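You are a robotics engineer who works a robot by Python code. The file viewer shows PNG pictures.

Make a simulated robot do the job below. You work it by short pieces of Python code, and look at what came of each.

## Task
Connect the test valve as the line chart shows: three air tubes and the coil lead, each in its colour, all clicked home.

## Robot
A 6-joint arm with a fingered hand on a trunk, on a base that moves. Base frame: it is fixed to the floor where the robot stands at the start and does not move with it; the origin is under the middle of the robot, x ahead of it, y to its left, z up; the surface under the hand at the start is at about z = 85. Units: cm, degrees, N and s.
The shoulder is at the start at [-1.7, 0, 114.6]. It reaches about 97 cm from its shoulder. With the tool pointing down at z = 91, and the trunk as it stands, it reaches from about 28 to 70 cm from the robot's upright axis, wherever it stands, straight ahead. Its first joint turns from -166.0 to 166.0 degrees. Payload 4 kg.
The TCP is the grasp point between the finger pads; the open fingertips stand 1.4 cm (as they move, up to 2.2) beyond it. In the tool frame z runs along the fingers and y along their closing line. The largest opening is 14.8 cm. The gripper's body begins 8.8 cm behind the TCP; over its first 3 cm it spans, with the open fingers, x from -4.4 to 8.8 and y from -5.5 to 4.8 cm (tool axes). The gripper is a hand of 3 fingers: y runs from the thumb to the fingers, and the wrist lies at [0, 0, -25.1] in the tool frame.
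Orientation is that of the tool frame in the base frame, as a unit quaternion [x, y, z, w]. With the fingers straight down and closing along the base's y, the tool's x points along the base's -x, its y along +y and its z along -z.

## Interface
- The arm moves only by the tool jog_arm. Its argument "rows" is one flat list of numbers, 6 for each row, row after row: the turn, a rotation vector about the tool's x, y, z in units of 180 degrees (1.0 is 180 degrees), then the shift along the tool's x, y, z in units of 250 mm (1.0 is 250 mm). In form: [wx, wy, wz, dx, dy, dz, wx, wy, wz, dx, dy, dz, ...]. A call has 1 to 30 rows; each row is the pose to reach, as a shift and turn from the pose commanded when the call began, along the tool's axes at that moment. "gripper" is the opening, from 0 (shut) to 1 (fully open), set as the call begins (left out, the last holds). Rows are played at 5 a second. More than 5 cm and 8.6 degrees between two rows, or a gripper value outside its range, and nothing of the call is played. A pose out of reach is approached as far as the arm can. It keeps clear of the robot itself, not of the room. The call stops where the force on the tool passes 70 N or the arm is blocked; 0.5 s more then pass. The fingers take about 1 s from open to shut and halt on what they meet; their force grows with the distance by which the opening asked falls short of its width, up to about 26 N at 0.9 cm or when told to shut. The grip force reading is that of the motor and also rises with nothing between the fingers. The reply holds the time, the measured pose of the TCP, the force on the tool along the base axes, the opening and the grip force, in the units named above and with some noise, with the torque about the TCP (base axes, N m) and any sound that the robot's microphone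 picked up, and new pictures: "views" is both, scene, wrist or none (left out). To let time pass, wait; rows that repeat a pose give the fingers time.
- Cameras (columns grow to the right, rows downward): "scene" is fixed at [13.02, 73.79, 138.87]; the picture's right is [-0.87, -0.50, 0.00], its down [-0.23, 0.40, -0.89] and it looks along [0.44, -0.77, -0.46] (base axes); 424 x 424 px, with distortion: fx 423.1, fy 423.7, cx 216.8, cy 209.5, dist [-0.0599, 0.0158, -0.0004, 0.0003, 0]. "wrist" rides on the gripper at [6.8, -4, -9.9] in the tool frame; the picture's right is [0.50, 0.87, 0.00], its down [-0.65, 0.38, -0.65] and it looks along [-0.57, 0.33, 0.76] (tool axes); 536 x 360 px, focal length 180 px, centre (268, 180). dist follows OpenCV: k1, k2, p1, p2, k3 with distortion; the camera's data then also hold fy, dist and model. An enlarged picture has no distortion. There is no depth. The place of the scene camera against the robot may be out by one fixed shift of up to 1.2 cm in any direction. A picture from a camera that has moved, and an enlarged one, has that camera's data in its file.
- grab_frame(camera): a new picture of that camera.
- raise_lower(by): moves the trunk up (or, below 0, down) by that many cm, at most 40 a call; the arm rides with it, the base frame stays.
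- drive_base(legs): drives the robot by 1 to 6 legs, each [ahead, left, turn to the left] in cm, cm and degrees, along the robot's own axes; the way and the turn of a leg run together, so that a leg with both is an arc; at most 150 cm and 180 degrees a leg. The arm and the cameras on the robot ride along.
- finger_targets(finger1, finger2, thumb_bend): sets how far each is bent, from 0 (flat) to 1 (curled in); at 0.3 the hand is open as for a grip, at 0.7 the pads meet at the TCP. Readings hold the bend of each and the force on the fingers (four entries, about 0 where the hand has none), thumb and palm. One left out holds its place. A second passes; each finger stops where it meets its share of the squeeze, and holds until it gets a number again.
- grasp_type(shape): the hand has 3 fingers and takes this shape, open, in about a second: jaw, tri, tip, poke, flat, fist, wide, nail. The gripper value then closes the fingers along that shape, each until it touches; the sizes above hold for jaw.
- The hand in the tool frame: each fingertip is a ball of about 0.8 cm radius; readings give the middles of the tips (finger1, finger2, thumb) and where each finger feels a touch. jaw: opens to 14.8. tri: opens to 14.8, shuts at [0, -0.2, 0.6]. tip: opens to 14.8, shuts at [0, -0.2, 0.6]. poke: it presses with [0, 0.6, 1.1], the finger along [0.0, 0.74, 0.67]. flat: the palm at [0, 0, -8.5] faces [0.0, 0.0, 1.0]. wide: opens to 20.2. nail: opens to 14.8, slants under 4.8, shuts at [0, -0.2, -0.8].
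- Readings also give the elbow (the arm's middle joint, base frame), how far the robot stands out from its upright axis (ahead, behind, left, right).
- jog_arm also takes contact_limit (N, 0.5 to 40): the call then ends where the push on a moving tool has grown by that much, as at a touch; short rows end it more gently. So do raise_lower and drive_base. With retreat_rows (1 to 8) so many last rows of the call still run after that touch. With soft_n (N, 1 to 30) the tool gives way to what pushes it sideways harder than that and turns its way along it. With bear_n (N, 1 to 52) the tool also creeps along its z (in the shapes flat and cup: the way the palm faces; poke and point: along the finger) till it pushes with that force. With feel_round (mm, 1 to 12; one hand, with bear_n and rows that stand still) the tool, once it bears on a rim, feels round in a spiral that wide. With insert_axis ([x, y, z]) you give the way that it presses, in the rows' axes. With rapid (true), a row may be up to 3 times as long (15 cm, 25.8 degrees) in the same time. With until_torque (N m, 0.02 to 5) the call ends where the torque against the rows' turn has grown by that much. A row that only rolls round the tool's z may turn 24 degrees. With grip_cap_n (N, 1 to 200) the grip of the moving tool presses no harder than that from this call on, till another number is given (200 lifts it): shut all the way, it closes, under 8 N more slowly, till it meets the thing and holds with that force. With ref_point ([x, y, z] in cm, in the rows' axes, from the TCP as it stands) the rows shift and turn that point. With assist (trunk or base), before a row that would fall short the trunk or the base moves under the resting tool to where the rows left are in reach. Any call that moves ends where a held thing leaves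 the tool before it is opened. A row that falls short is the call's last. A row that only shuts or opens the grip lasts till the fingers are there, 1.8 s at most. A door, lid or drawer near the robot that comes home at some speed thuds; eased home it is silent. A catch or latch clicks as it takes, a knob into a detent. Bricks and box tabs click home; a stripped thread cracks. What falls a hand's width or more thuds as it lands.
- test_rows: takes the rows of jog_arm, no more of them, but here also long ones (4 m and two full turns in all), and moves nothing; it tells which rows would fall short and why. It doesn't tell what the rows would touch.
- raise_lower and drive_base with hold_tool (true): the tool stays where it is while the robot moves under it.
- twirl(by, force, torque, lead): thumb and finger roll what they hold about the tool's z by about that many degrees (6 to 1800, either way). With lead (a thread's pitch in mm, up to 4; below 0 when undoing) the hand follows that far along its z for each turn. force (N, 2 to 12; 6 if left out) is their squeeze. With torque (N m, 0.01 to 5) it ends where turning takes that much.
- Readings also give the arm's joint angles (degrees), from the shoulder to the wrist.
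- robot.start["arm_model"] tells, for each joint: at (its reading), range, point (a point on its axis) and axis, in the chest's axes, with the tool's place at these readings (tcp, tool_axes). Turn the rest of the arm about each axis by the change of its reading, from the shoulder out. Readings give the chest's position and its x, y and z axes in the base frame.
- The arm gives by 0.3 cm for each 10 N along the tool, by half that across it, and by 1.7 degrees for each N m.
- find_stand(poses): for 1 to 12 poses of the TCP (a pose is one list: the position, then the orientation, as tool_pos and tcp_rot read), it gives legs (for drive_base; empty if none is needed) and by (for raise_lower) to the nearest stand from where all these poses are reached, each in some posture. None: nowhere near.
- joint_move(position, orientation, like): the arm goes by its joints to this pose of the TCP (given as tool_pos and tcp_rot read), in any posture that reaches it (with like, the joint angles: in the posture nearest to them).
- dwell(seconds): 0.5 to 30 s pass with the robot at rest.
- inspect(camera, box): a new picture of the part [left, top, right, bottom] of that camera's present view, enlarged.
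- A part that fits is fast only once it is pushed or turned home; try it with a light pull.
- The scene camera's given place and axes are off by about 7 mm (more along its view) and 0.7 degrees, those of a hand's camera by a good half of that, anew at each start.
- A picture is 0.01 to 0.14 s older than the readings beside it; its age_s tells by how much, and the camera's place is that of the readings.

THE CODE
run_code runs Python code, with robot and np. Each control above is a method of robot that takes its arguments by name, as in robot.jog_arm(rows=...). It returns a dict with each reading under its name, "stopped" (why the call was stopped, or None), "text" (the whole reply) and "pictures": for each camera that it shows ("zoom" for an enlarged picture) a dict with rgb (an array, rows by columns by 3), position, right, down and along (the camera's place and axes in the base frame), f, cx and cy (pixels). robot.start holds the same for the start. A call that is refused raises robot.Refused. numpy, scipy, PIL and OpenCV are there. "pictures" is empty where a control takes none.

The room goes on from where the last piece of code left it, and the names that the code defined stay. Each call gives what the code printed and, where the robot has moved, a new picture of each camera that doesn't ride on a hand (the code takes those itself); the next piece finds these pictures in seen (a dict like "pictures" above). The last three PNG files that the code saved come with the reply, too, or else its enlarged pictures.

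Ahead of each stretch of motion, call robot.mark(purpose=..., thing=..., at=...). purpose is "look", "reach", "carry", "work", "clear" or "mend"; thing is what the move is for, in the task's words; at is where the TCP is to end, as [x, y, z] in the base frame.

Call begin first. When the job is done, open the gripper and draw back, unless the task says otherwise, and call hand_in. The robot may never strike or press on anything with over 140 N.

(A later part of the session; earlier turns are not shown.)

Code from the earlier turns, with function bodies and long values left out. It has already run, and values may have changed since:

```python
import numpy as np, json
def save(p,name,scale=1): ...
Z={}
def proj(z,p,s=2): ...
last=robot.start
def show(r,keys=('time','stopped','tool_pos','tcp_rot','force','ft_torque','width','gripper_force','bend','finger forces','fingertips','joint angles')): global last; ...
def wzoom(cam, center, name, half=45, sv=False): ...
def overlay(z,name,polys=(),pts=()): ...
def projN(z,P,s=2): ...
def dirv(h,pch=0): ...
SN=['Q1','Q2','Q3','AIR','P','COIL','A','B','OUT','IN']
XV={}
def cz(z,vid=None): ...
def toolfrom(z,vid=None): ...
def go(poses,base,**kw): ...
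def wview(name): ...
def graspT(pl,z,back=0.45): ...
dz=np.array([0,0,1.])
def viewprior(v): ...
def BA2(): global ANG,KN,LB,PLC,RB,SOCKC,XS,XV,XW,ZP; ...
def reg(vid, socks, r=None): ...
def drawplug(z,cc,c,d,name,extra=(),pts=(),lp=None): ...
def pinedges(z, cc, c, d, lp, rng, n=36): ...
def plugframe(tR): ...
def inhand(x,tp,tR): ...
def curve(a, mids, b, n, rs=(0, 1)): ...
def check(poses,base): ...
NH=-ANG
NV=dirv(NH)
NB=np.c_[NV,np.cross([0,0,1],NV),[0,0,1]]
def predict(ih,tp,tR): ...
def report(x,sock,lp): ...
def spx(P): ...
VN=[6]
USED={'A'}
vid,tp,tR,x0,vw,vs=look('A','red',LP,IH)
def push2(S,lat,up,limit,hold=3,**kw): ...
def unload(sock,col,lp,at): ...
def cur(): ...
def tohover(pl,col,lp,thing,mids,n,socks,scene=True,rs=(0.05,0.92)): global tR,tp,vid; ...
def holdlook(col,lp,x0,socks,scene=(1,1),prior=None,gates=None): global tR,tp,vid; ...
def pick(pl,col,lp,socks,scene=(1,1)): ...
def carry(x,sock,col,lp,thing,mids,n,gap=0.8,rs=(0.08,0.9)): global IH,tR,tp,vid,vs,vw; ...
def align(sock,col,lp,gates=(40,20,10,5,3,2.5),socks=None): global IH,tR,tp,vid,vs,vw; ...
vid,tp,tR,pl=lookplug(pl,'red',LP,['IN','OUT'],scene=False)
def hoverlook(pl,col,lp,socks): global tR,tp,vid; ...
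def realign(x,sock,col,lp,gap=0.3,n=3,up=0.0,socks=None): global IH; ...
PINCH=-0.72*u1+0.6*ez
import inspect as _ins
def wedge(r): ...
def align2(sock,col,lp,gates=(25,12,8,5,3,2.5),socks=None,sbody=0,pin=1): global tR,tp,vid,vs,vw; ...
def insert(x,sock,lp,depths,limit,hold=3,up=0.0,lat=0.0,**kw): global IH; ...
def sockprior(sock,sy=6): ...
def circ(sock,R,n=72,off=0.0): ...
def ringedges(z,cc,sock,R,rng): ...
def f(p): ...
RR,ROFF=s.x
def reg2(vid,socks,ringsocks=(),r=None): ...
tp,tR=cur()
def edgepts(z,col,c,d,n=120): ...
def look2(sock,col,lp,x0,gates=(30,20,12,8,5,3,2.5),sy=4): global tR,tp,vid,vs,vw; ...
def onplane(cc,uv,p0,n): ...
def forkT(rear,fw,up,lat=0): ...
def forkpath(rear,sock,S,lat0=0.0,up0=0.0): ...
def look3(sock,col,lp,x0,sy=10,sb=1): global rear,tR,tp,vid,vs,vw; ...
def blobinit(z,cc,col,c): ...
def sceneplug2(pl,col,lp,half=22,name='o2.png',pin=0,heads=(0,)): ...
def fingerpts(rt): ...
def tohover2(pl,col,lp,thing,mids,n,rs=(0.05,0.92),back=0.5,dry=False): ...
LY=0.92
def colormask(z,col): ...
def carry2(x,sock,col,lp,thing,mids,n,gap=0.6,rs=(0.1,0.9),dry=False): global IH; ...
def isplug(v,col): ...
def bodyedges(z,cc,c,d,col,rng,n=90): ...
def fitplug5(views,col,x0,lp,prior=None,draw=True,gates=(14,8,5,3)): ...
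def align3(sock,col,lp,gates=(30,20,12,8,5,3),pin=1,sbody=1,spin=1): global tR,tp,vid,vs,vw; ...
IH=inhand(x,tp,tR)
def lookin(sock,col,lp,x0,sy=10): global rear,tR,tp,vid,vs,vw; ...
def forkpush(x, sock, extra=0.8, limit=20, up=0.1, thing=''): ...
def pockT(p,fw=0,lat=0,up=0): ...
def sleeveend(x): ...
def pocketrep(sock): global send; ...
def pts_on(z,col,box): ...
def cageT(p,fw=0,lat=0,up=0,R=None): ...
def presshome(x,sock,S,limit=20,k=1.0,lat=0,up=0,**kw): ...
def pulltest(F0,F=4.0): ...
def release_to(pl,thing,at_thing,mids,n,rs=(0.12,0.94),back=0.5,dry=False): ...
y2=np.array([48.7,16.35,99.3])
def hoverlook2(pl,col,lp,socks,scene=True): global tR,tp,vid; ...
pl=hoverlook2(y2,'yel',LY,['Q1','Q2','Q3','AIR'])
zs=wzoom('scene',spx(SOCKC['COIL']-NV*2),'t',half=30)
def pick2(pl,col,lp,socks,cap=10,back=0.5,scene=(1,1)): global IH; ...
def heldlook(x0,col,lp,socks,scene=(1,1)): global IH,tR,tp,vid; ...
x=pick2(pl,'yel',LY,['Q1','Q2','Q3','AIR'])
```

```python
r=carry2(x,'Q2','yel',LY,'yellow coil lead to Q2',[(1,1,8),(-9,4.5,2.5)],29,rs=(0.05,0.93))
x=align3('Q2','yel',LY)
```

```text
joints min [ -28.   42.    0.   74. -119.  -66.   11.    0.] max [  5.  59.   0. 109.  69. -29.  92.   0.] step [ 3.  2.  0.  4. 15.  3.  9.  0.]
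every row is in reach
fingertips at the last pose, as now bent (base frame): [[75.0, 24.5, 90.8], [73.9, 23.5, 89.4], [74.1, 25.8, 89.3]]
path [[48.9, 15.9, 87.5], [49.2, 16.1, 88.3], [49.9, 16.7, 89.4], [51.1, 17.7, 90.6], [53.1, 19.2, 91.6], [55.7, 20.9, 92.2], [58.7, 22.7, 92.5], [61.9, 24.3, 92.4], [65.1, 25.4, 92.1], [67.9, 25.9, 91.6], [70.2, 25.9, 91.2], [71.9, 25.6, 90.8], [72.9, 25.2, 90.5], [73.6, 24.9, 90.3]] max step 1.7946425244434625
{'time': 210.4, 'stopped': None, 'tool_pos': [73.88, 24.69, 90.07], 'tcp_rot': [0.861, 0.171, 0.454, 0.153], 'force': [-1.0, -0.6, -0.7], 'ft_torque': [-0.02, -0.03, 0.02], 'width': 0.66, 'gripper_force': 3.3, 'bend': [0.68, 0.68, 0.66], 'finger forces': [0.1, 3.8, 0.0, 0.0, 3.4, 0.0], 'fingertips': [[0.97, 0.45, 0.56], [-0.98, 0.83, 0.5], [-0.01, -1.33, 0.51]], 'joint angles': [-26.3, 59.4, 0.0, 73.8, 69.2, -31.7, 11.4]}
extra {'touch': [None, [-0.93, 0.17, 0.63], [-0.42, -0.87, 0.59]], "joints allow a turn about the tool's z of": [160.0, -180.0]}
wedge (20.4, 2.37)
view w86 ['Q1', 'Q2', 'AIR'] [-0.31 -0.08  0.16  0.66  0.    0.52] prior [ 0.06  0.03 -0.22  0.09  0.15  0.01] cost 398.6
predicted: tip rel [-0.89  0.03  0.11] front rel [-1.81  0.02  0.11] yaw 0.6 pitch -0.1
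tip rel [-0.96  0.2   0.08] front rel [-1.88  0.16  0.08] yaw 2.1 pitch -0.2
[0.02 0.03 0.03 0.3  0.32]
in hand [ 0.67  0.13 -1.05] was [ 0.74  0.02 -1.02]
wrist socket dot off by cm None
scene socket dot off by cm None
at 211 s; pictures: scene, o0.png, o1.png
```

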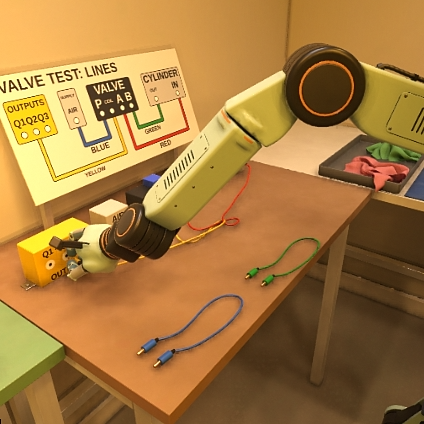

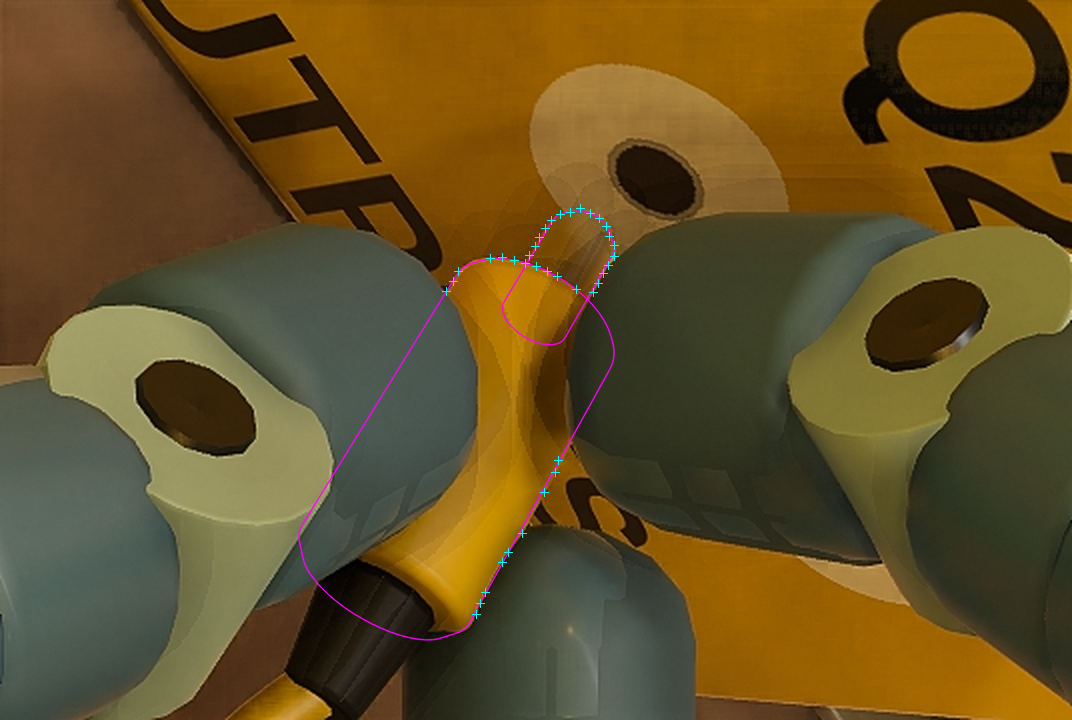

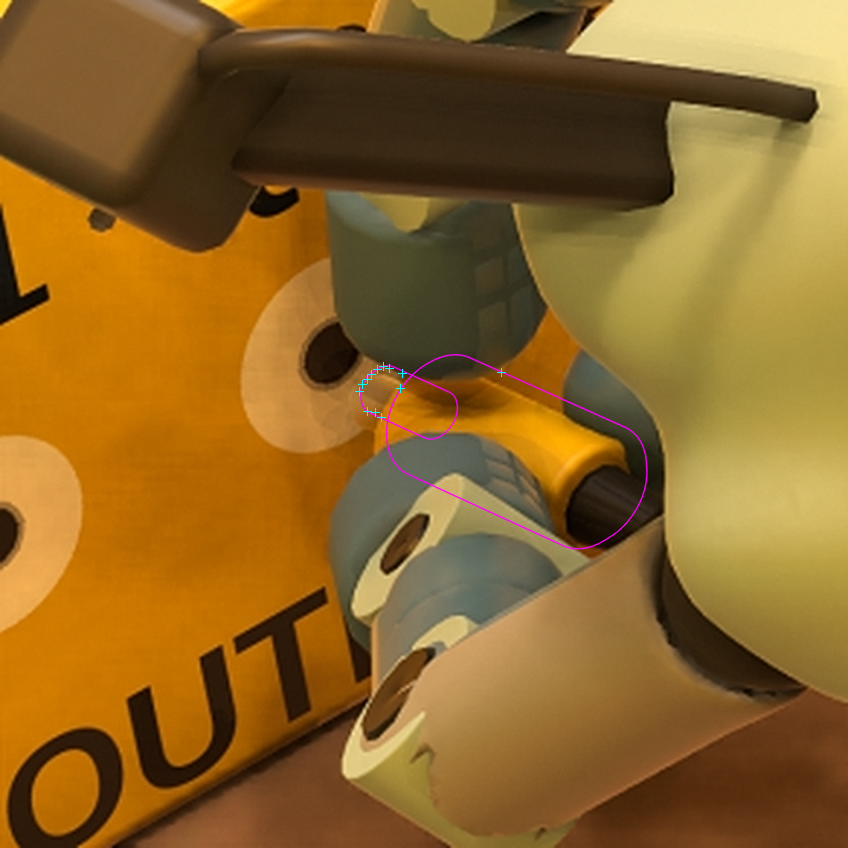

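```python
def near(sock): return [s for s in SN if s not in USED and np.linalg.norm(SOCKC[s]-SOCKC[sock])<10]
src=_ins.getsource(align3).replace("[s for s in SN[max(0,i-2):i+3] if s not in USED],[sock] if sock in USED else []","near(sock),[sock]");exec(src)
src2=_ins.getsource(lookin).replace("[s for s in SN[max(0,i-2):i+3] if s not in USED]","near(sock)");exec(src2)
x=align3('Q2','yel',LY)
zs=wzoom('scene',spx(np.array([58,-5,86.])),'t',half=70);save(zs,'s.png',2)
```

```text
view w87 ['Q1', 'Q2'] [-0.61  0.34  0.49  0.1   0.06 -0.21] prior [ 0.06  0.03 -0.22  0.09  0.16  0.01] cost 111.9
with rings [('Q2', 12)] [-0.61  0.34  0.5   0.09  0.07 -0.2 ] cost 118.6
predicted: tip rel [-1.32  0.2   0.52] front rel [-2.24  0.21  0.52] yaw -0.1 pitch -0.1
tip rel [-1.36  0.22  0.56] front rel [-2.28  0.25  0.53] yaw -1.6 pitch 2.0
[0.05 0.05 0.06 0.48 0.52]
in hand [ 0.7   0.09 -1.05] was [ 0.74  0.02 -1.02]
wrist socket dot off by cm None
scene socket dot off by cm None
at 211 s; pictures: o0.png, o1.png, s.png
```

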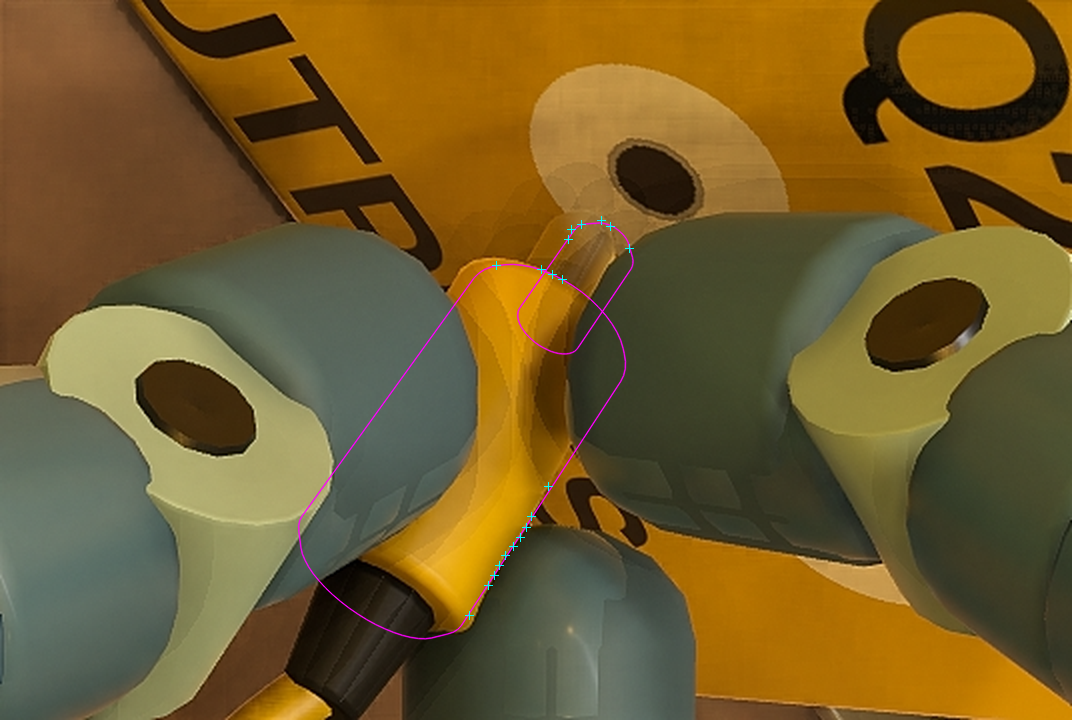

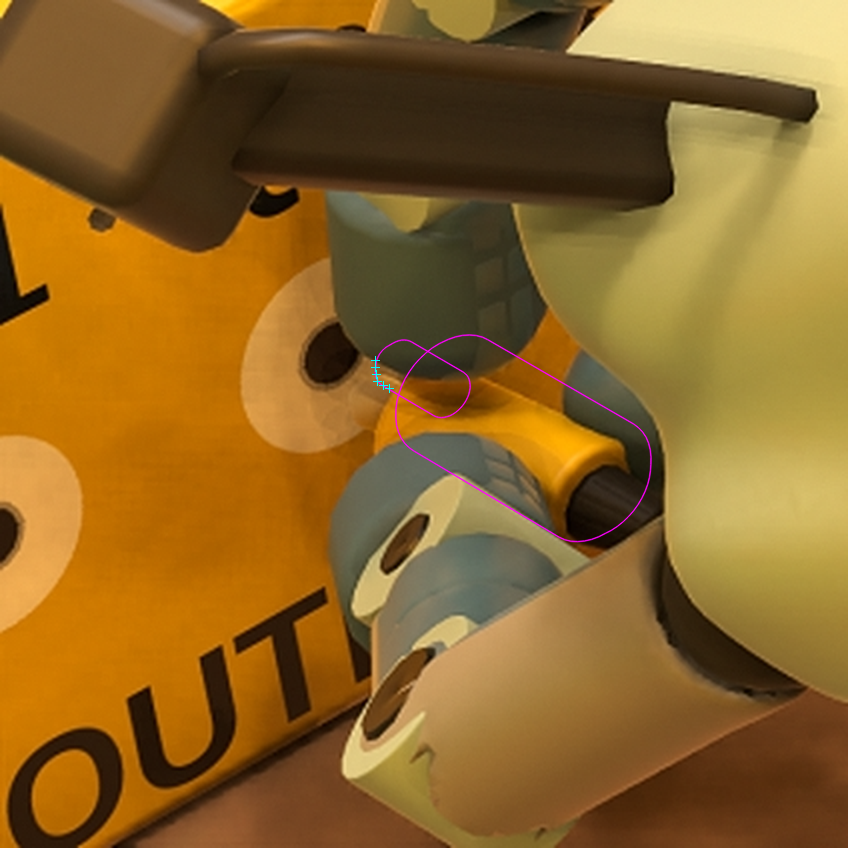

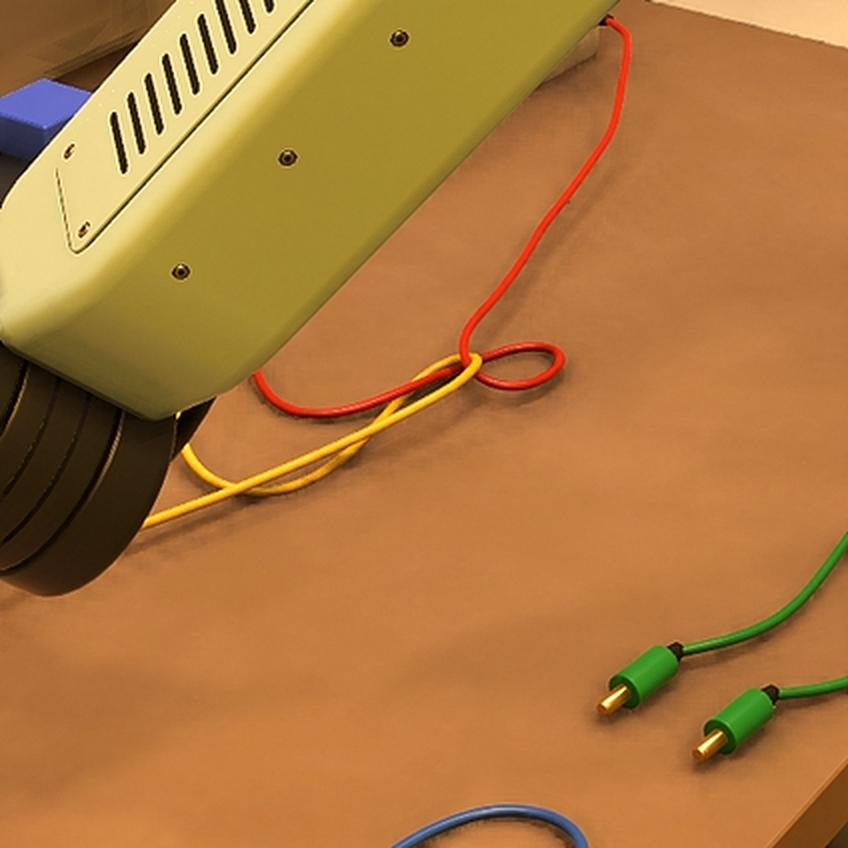

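```python
print({k:SOCKC[k] for k in ('Q1','Q2','Q3')})
XV[vid]=viewprior(vid)*0.6
w=Z[vid];zz=wzoom('wrist',proj(cz(w,vid),(SOCKC['Q1']+SOCKC['Q2'])/2,1),'t',half=90);cc=cz(zz,vid)
overlay(zz,'o0.png',[projN(cc,circ(k,R_)) for k in ('Q1','Q2','Q3') for R_ in (RR,0.33)],[])
zs=wzoom('scene',spx((SOCKC['Q1']+SOCKC['Q2'])/2),'t2',half=24);cs=cz(zs)
overlay(zs,'o1.png',[projN(cs,circ(k,R_)) for k in ('Q1','Q2','Q3') for R_ in (RR,0.33)],[])
```

```text
{'Q1': array([77.77, 28.32, 89.26]), 'Q2': array([77.36, 24.34, 89.26]), 'Q3': array([76.95, 20.36, 89.26])}
at 211 s; pictures: o0.png, o1.png
```

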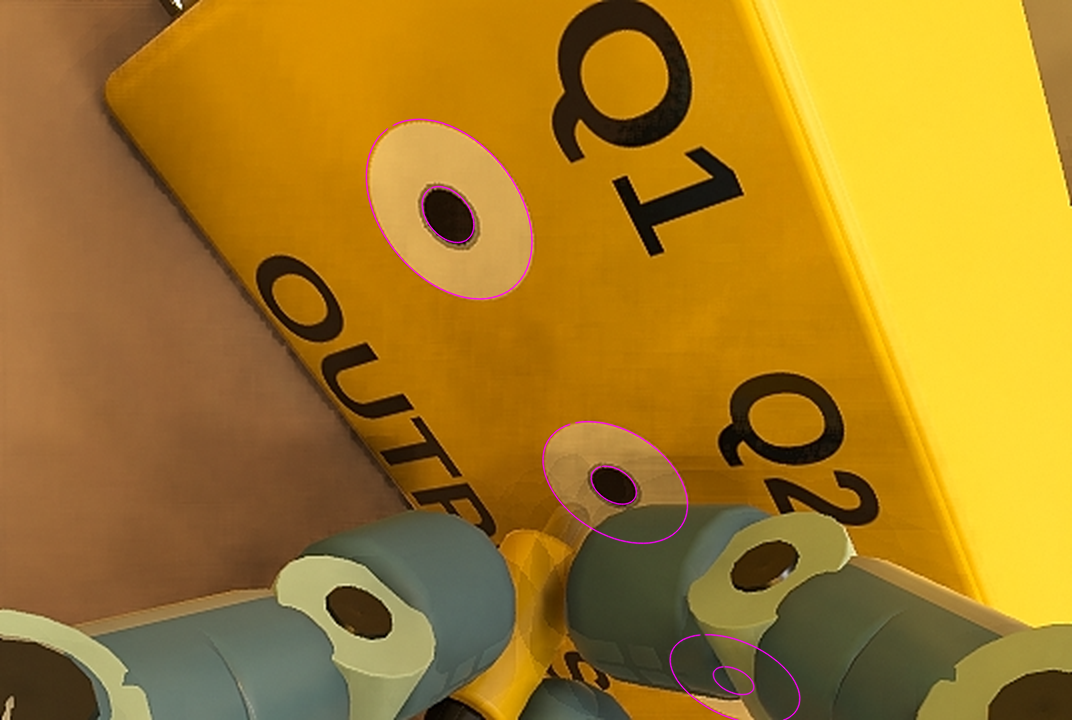

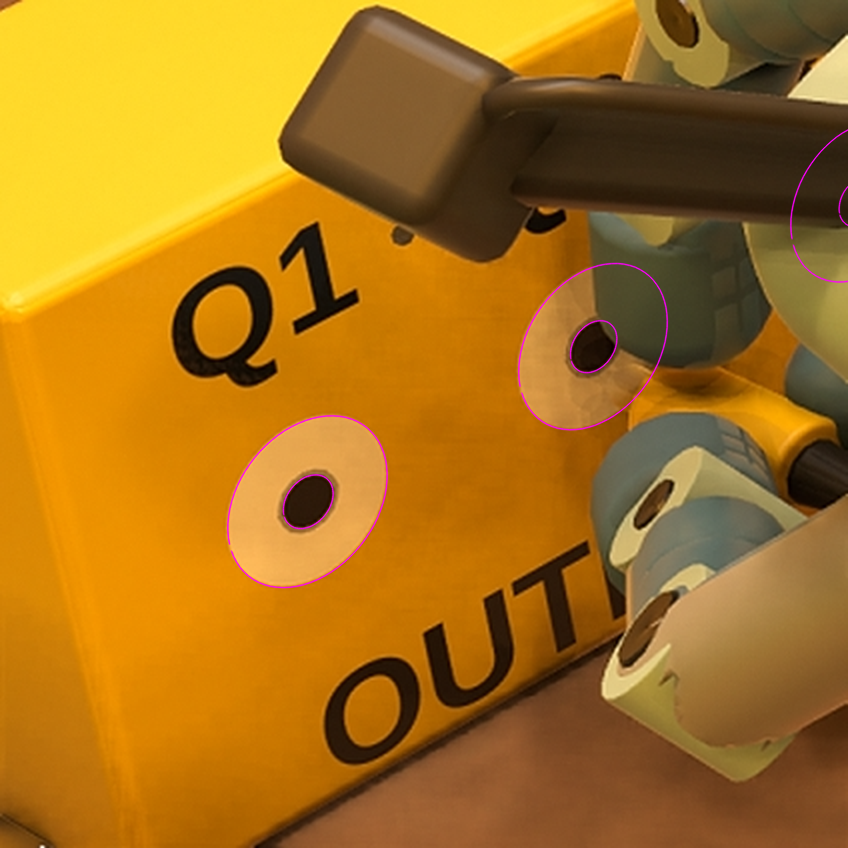

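```python
def nearall(sock): return [s for s in SN if np.linalg.norm(SOCKC[s]-SOCKC[sock])<5]
def align3(sock,col,lp,gates=(30,20,12,8,5,3),pin=1,sbody=1,spin=1,dots=True):
    global vid,tp,tR,vw,vs
    VN[0]+=1;vid='w%d'%VN[0];w=wview(vid)
    reg2(vid,[s for s in near(sock) if s!=sock and s[0]!='Q'],[s for s in nearall(sock) if s==sock or SN.index(s)<SN.index(sock)]);tp,tR=toolfrom(w,vid);x0=predict(IH,tp,tR)
    z=wzoom('wrist',proj(cz(w,vid),x0[:3]+dirv(x0[3],x0[4])*0.9,1),vid+'p',half=50);zs=wzoom('scene',spx(SOCKC[sock]-NV*2),vid+'s',half=20)
    print('predicted:',end=' ');report(x0,sock,lp)
    vw=(z,cz(z,vid),1,pin);vs=(zs,cz(zs),sbody,pin*spin)
    def pr(x):
        r_=np.r_[(x[:3]-x0[:3])/0.15,(x[3:]-x0[3:])/4]
        return r_ if pin else np.r_[r_*0.5,sockprior(sock,10)(x)]
    x,sd=fitplug5([vw,vs],col,x0,lp,gates=gates,prior=pr,draw=False);report(x,sock,lp);print(sd)
    B=plugframe(tR);print('in hand',B.T@(x[:3]-tp),'was',B.T@tR@IH[0])
    drawfit(x,sock,col,lp)
    return x
def drawfit(x,sock,col,lp):
    d=dirv(x[3],x[4])
    for j,(z,cc,ub,up) in enumerate((vw,vs)):
        q=[bodyedges(z,cc,x[:3],d,col,3)] if ub else [np.zeros((0,2))]
        if up: q.append(pinedges(z,cc,x[:3],d,lp,3))
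        drawplug(z,cc,x[:3],d,'o%d.png'%j,extra=[projN(cc,circ(sock,RR,off=ROFF)),projN(cc,circ(sock,0.33))],pts=np.vstack(q),lp=lp)
x=align3('Q2','yel',LY)
```

```text
view w88 [] [ 0.04  0.02 -0.14  0.04  0.06  0.01] prior [ 0.06  0.03 -0.22  0.09  0.16  0.01] cost 1.7
with rings [('Q1', 72), ('Q2', 48)] [ 0.01  0.07 -0.11  0.09  0.02 -0.03] cost 8.9
predicted: tip rel [-0.65  0.03 -0.09] front rel [-1.57  0.03 -0.08] yaw 0.1 pitch -0.1
tip rel [-0.69  0.18 -0.14] front rel [-1.61  0.16 -0.14] yaw 1.8 pitch 0.1
[0.02 0.03 0.03 0.28 0.3 ]
in hand [ 0.7   0.1  -1.07] was [ 0.74  0.02 -1.02]
at 211 s; pictures: o0.png, o1.png
```

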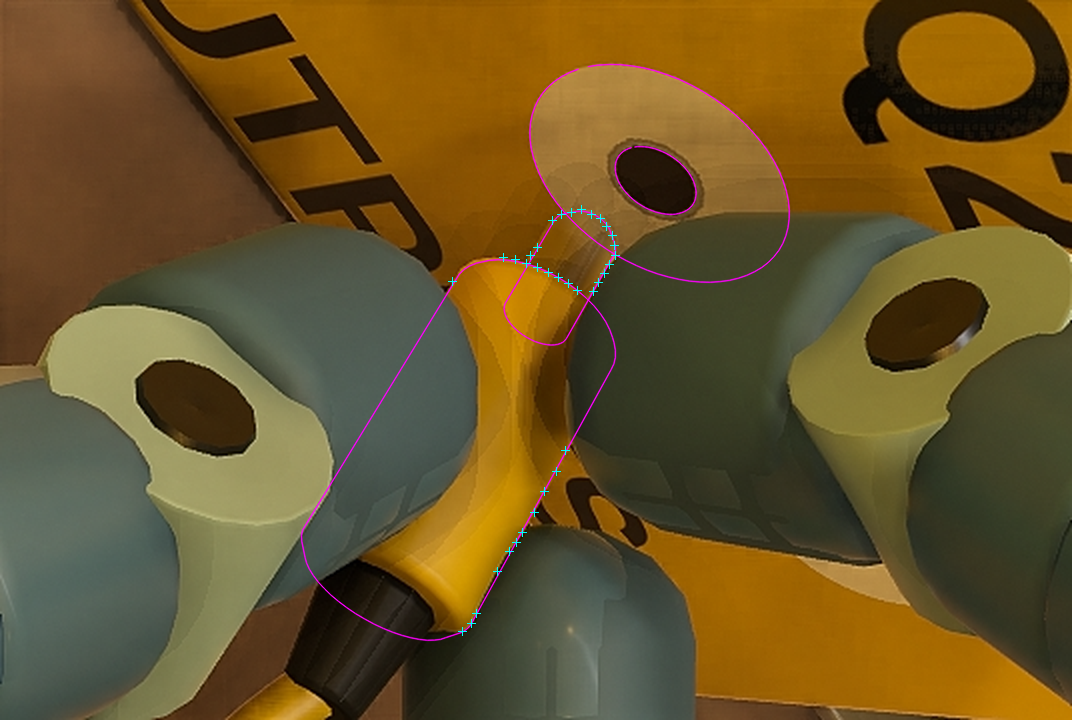

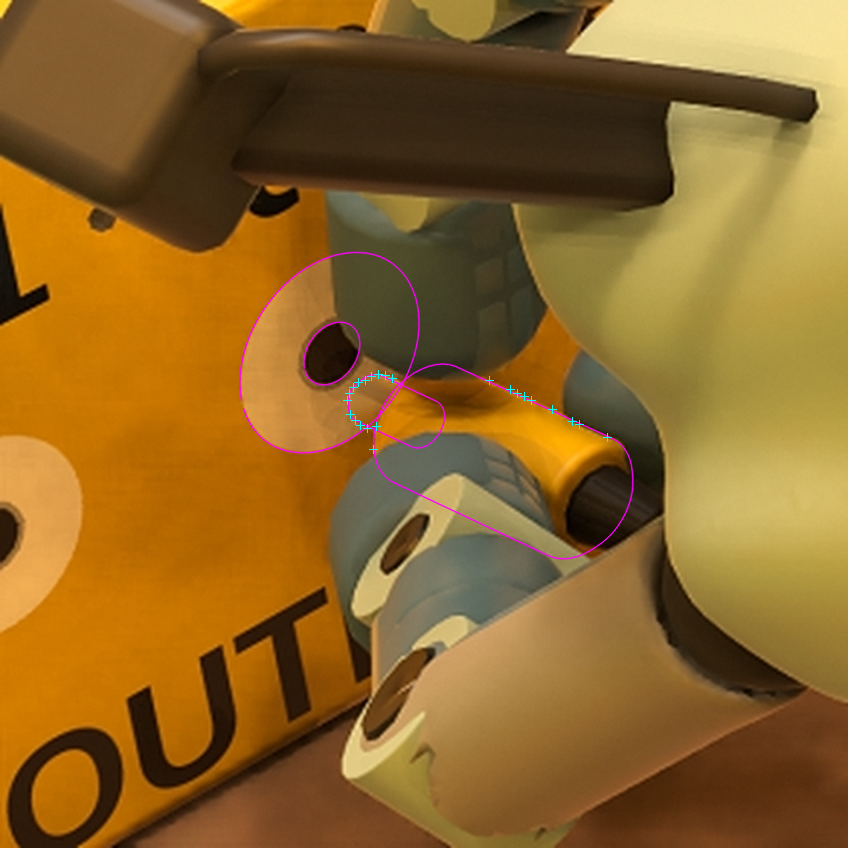

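```python
USED.add('Q2')
robot.mark(purpose='work',thing='yellow coil lead into Q2',at=[float(v) for v in tp+NV*1.6])
r=insert(x,'Q2',LY,[-0.55,-0.38,-0.22,-0.08,0.04,0.15,0.25,0.34],limit=4,hold=1,grip_cap_n=13)
r=robot.finger_targets(finger1=0.69,finger2=0.75,thumb_bend=0.75);show(r);print(wedge(r),NB.T@np.array(r['mean force']))
x=align3('Q2','yel',LY,pin=0)
```

```text
{'time': 212.5, 'stopped': None, 'tool_pos': [74.87, 24.64, 90.24], 'tcp_rot': [0.864, 0.157, 0.451, 0.16], 'force': [-3.3, 0.1, -0.5], 'ft_torque': [0.0, 0.06, 0.01], 'width': 0.64, 'gripper_force': 4.0, 'bend': [0.68, 0.68, 0.66], 'finger forces': [0.0, 4.2, 0.0, 0.0, 3.9, 0.0], 'fingertips': [[0.97, 0.45, 0.56], [-1.1, 0.72, 0.5], [-0.01, -1.33, 0.51]], 'joint angles': [-26.4, 60.7, 0.0, 70.2, 75.0, -32.4, 6.5]}
extra {'touch': [None, [-1.03, 0.13, 0.6], [-0.4, -0.82, 0.56]], "joints allow a turn about the tool's z of": [160.0, -180.0]}
force (socket axes) [-3.29 -0.24 -0.5 ] heard None wedge (16.4, 2.32)
{'time': 213.5, 'stopped': None, 'tool_pos': [74.69, 24.62, 90.26], 'tcp_rot': [0.864, 0.157, 0.451, 0.16], 'force': [-3.4, 1.6, -0.4], 'ft_torque': [0.02, -0.01, -0.01], 'width': 0.3, 'gripper_force': 5.0, 'bend': [0.69, 0.68, 0.68], 'finger forces': [0.1, 4.9, 0.0, 0.1, 6.0, 0.0], 'fingertips': [[0.86, 0.49, 0.67], [-1.01, 0.91, 0.51], [0.01, -1.05, 0.66]], 'joint angles': [-26.4, 60.7, 0.0, 70.2, 74.9, -32.3, 6.5]}
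extra {'mean force': [-3.78, 0.69, -0.06], 'touch': [None, [-0.9, 0.21, 0.65], [-0.41, -0.69, 0.85]]}
(25.0, 2.21) [-3.83  0.3  -0.06]
view w89 [] [ 0.08 -0.03 -0.12 -0.01 -0.    0.06] prior [ 0.13 -0.04 -0.2  -0.02 -0.    0.14] cost 1.4
with rings [('Q1', 72), ('Q2', 36)] [ 0.11 -0.03 -0.09  0.02 -0.08 -0.  ] cost 6.6
predicted: tip rel [0.18 0.07 0.06] front rel [-0.74  0.08  0.07] yaw -0.1 pitch -0.1
tip rel [0.24 0.   0.01] front rel [-0.68 -0.04 -0.02] yaw 2.4 pitch 1.9
[0.04 0.05 0.05 1.49 1.97]
in hand [ 0.76 -0.06 -1.2 ] was [ 0.7   0.1  -1.07]
at 214 s; pictures: scene, o0.png, o1.png
```

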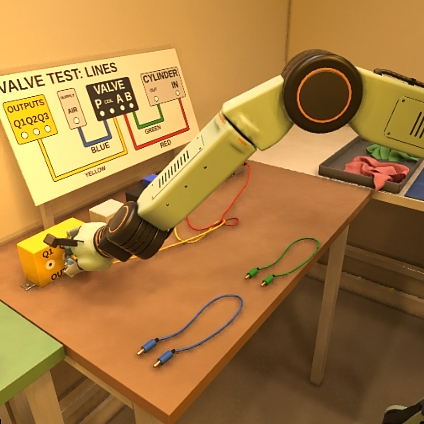

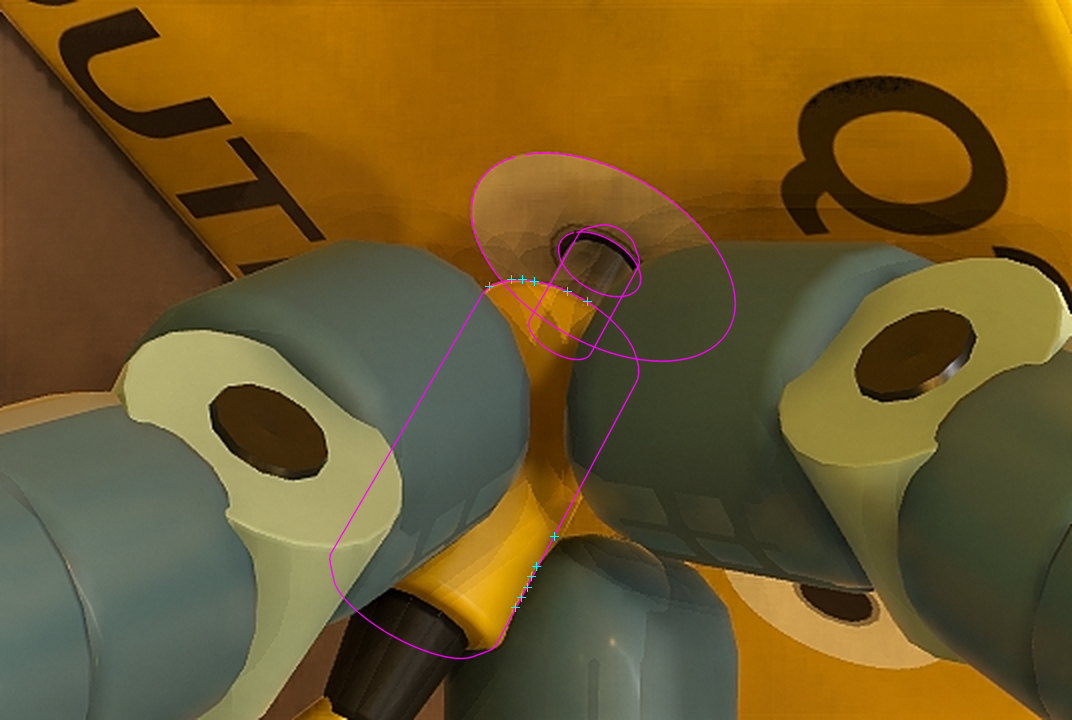

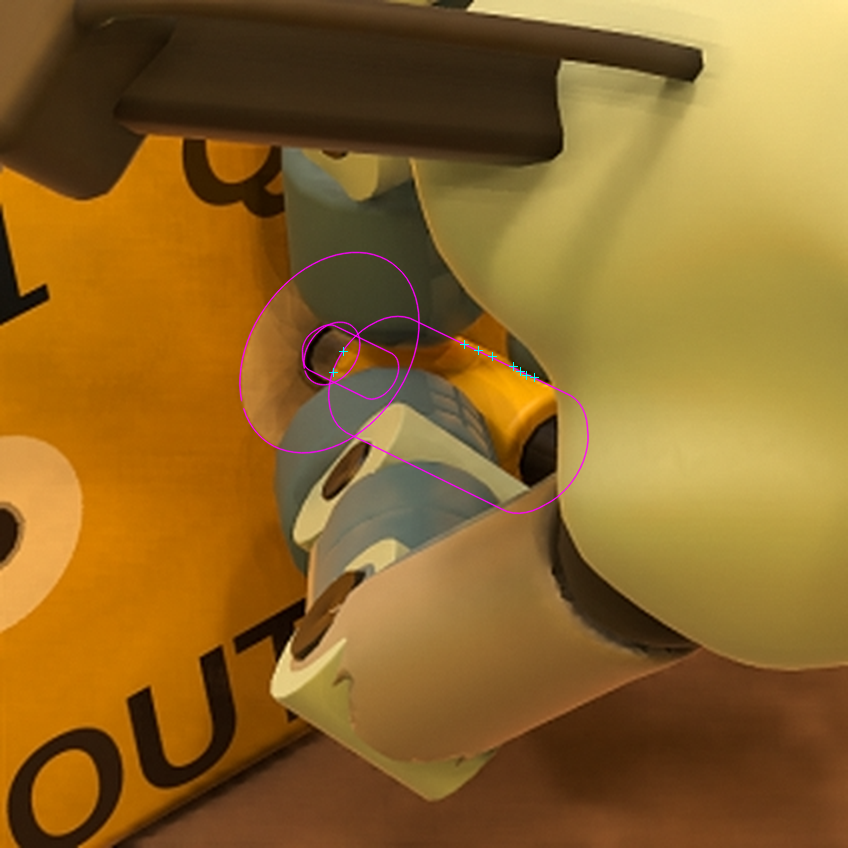

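```python
IH=inhand(x,tp,tR)
r=push2([0.08,0.16,0.24,0.32],0.06,-0.02,limit=5,hold=2);print(wedge(r))
x=align3('Q2','yel',LY,pin=0)
```

```text
{'time': 215.0, 'stopped': None, 'tool_pos': [74.97, 24.55, 90.24], 'tcp_rot': [0.864, 0.157, 0.451, 0.16], 'force': [-4.7, 1.2, 0.9], 'ft_torque': [0.0, 0.06, -0.01], 'width': 0.29, 'gripper_force': 4.8, 'bend': [0.69, 0.69, 0.68], 'finger forces': [0.1, 5.4, 0.0, 0.1, 4.7, 0.0], 'fingertips': [[0.86, 0.49, 0.67], [-0.91, 0.8, 0.38], [0.01, -1.05, 0.66]], 'joint angles': [-26.3, 61.2, 0.0, 69.2, 75.7, -32.1, 5.5]}
extra {'mean force': [-4.07, 0.06, 0.53], 'touch': [None, [-0.98, 0.21, 1.0], [-0.35, -0.64, 0.8]], "joints allow a turn about the tool's z of": [160.0, -170.0]}
force (socket axes) [-4.05 -0.35  0.53]
[]
(31.7, 2.09)
view w90 [] [ 0.02 -0.02 -0.07  0.01  0.02  0.08] prior [ 0.03 -0.03 -0.11  0.01  0.06  0.19] cost 1.1
with rings [('Q1', 72), ('Q2', 26)] [ 0.04  0.03 -0.02  0.03 -0.03  0.03] cost 6.2
predicted: tip rel [ 0.54  0.02 -0.04] front rel [-0.38 -0.02 -0.07] yaw 2.4 pitch 1.9
tip rel [ 0.47 -0.03  0.07] front rel [-0.45 -0.01 -0.04] yaw -1.8 pitch 6.7
[0.03 0.07 0.08 2.36 2.96]
in hand [ 0.69  0.04 -1.27] was [ 0.76 -0.06 -1.2 ]
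at 215 s; pictures: scene, o0.png, o1.png
```

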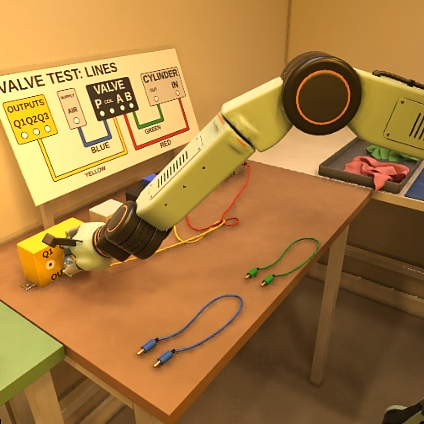

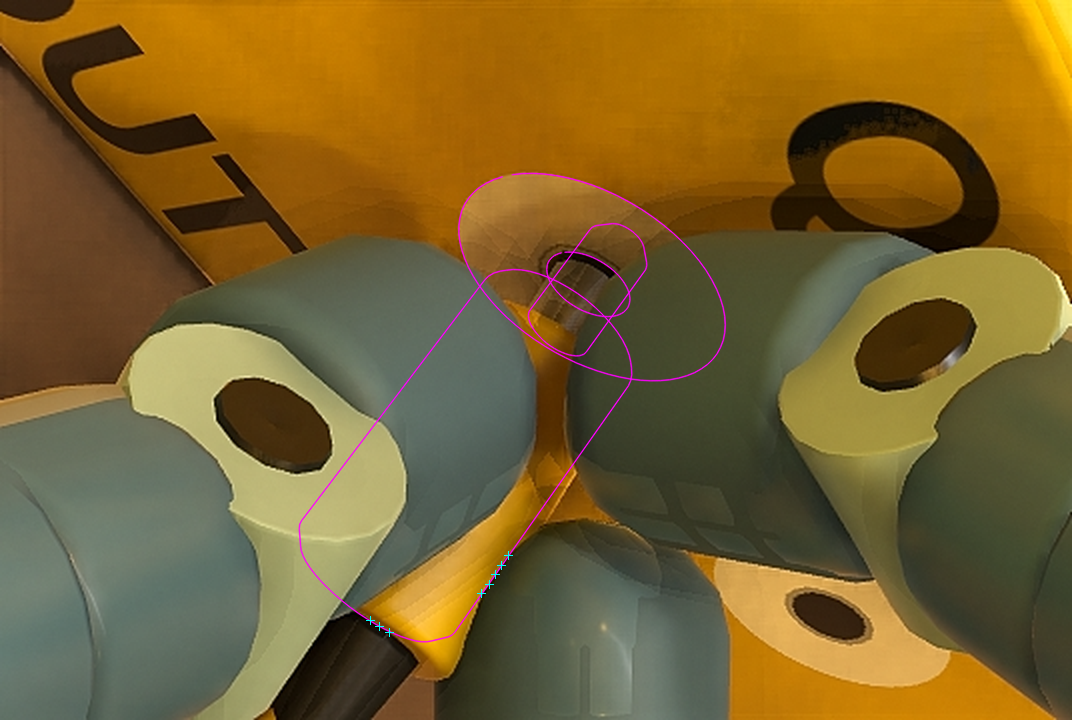

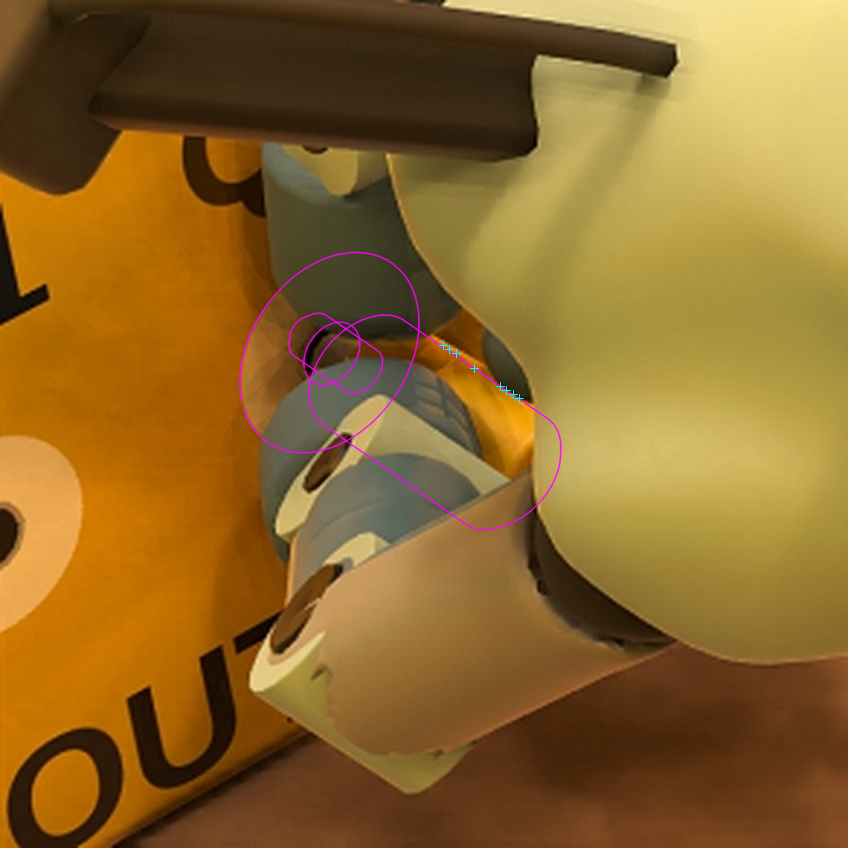

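```python
x0=np.r_[SOCKC['Q2']+NB@np.array([-1.9,0,-0.2]),NH,7]
x,sd=fitplug5([vw,vs],'yel',x0,LY,prior=sockprior('Q2',15),gates=(14,8,5,3),draw=False);report(x,'Q2',LY);print(sd);drawfit(x,'Q2','yel',LY)
B=plugframe(tR);print('in hand',B.T@(x[:3]-tp),'tips',[NB.T@(tp+tR@np.array(t)-x[:3]) for t in last['fingertips']])
z=wzoom('wrist',proj(cz(Z[vid],vid),SOCKC['Q2']-NV*0.4,1),'t',half=22);save(z,'w.png',2)
```

```text
tip rel [0.27 0.01 0.05] front rel [-0.64 -0.05 -0.08] yaw 3.5 pitch 8.5
[0.02 0.03 0.02 1.07 1.15]
in hand [ 0.51 -0.12 -1.34] tips [array([0.54, 0.09, 1.79]), array([-0.52, -1.  ,  0.78]), array([-0.22,  1.05,  0.53])]
at 215 s; pictures: o0.png, o1.png, w.png
```

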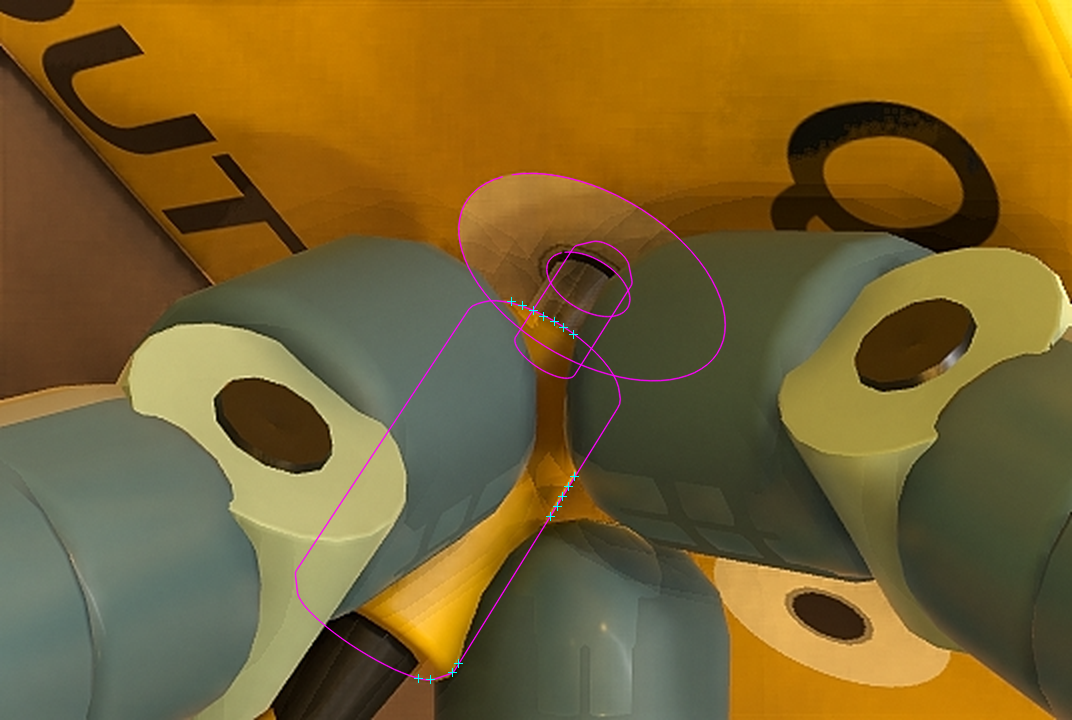

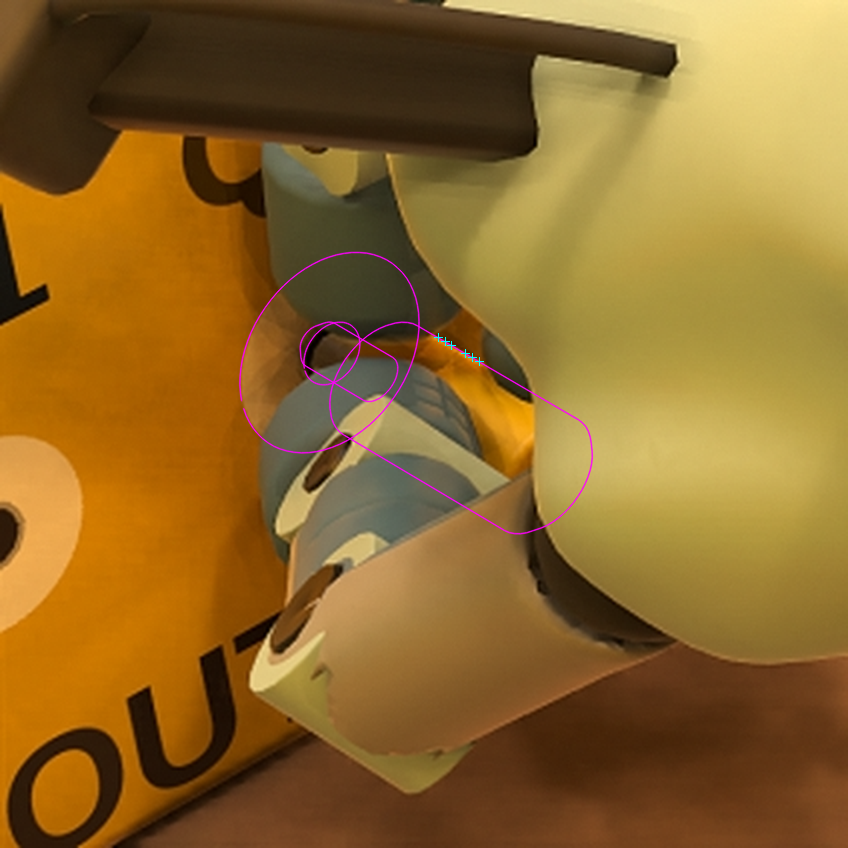

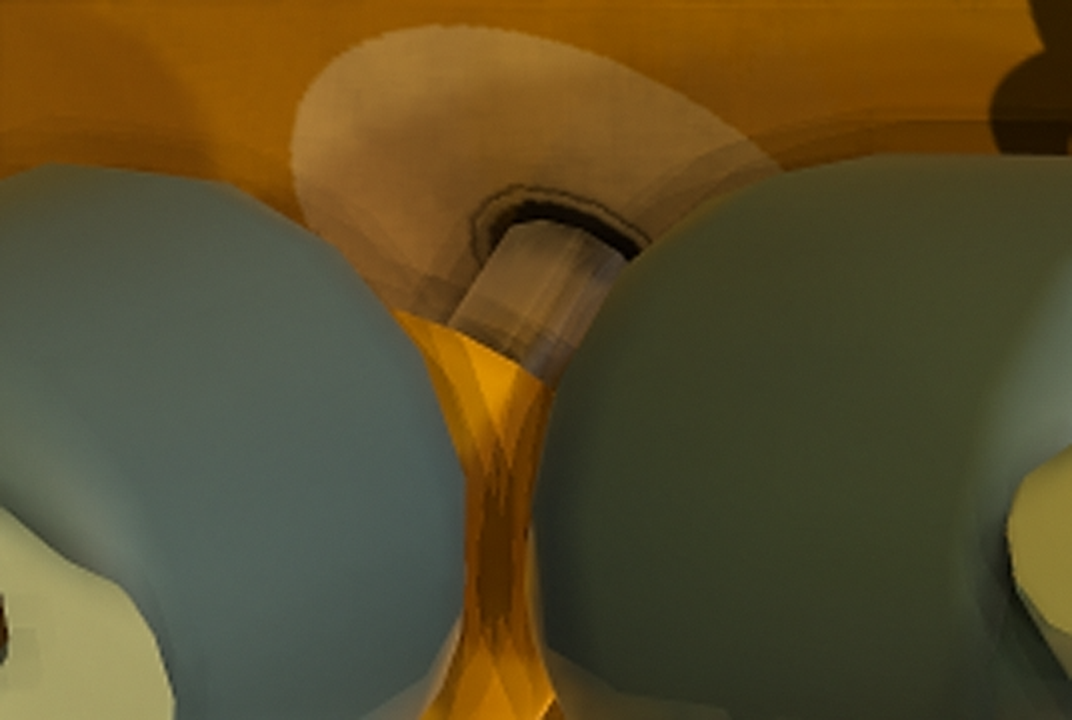

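```python
save(Z[vid],'w.png',2);zs=wzoom('scene',spx(SOCKC['Q2']-NV*8-dz*2),'t',half=60);save(zs,'s.png',2)
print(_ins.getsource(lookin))
```

```text
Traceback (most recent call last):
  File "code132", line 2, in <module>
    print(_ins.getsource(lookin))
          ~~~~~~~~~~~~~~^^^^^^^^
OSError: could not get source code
at 215 s; pictures: w.png, s.png
```

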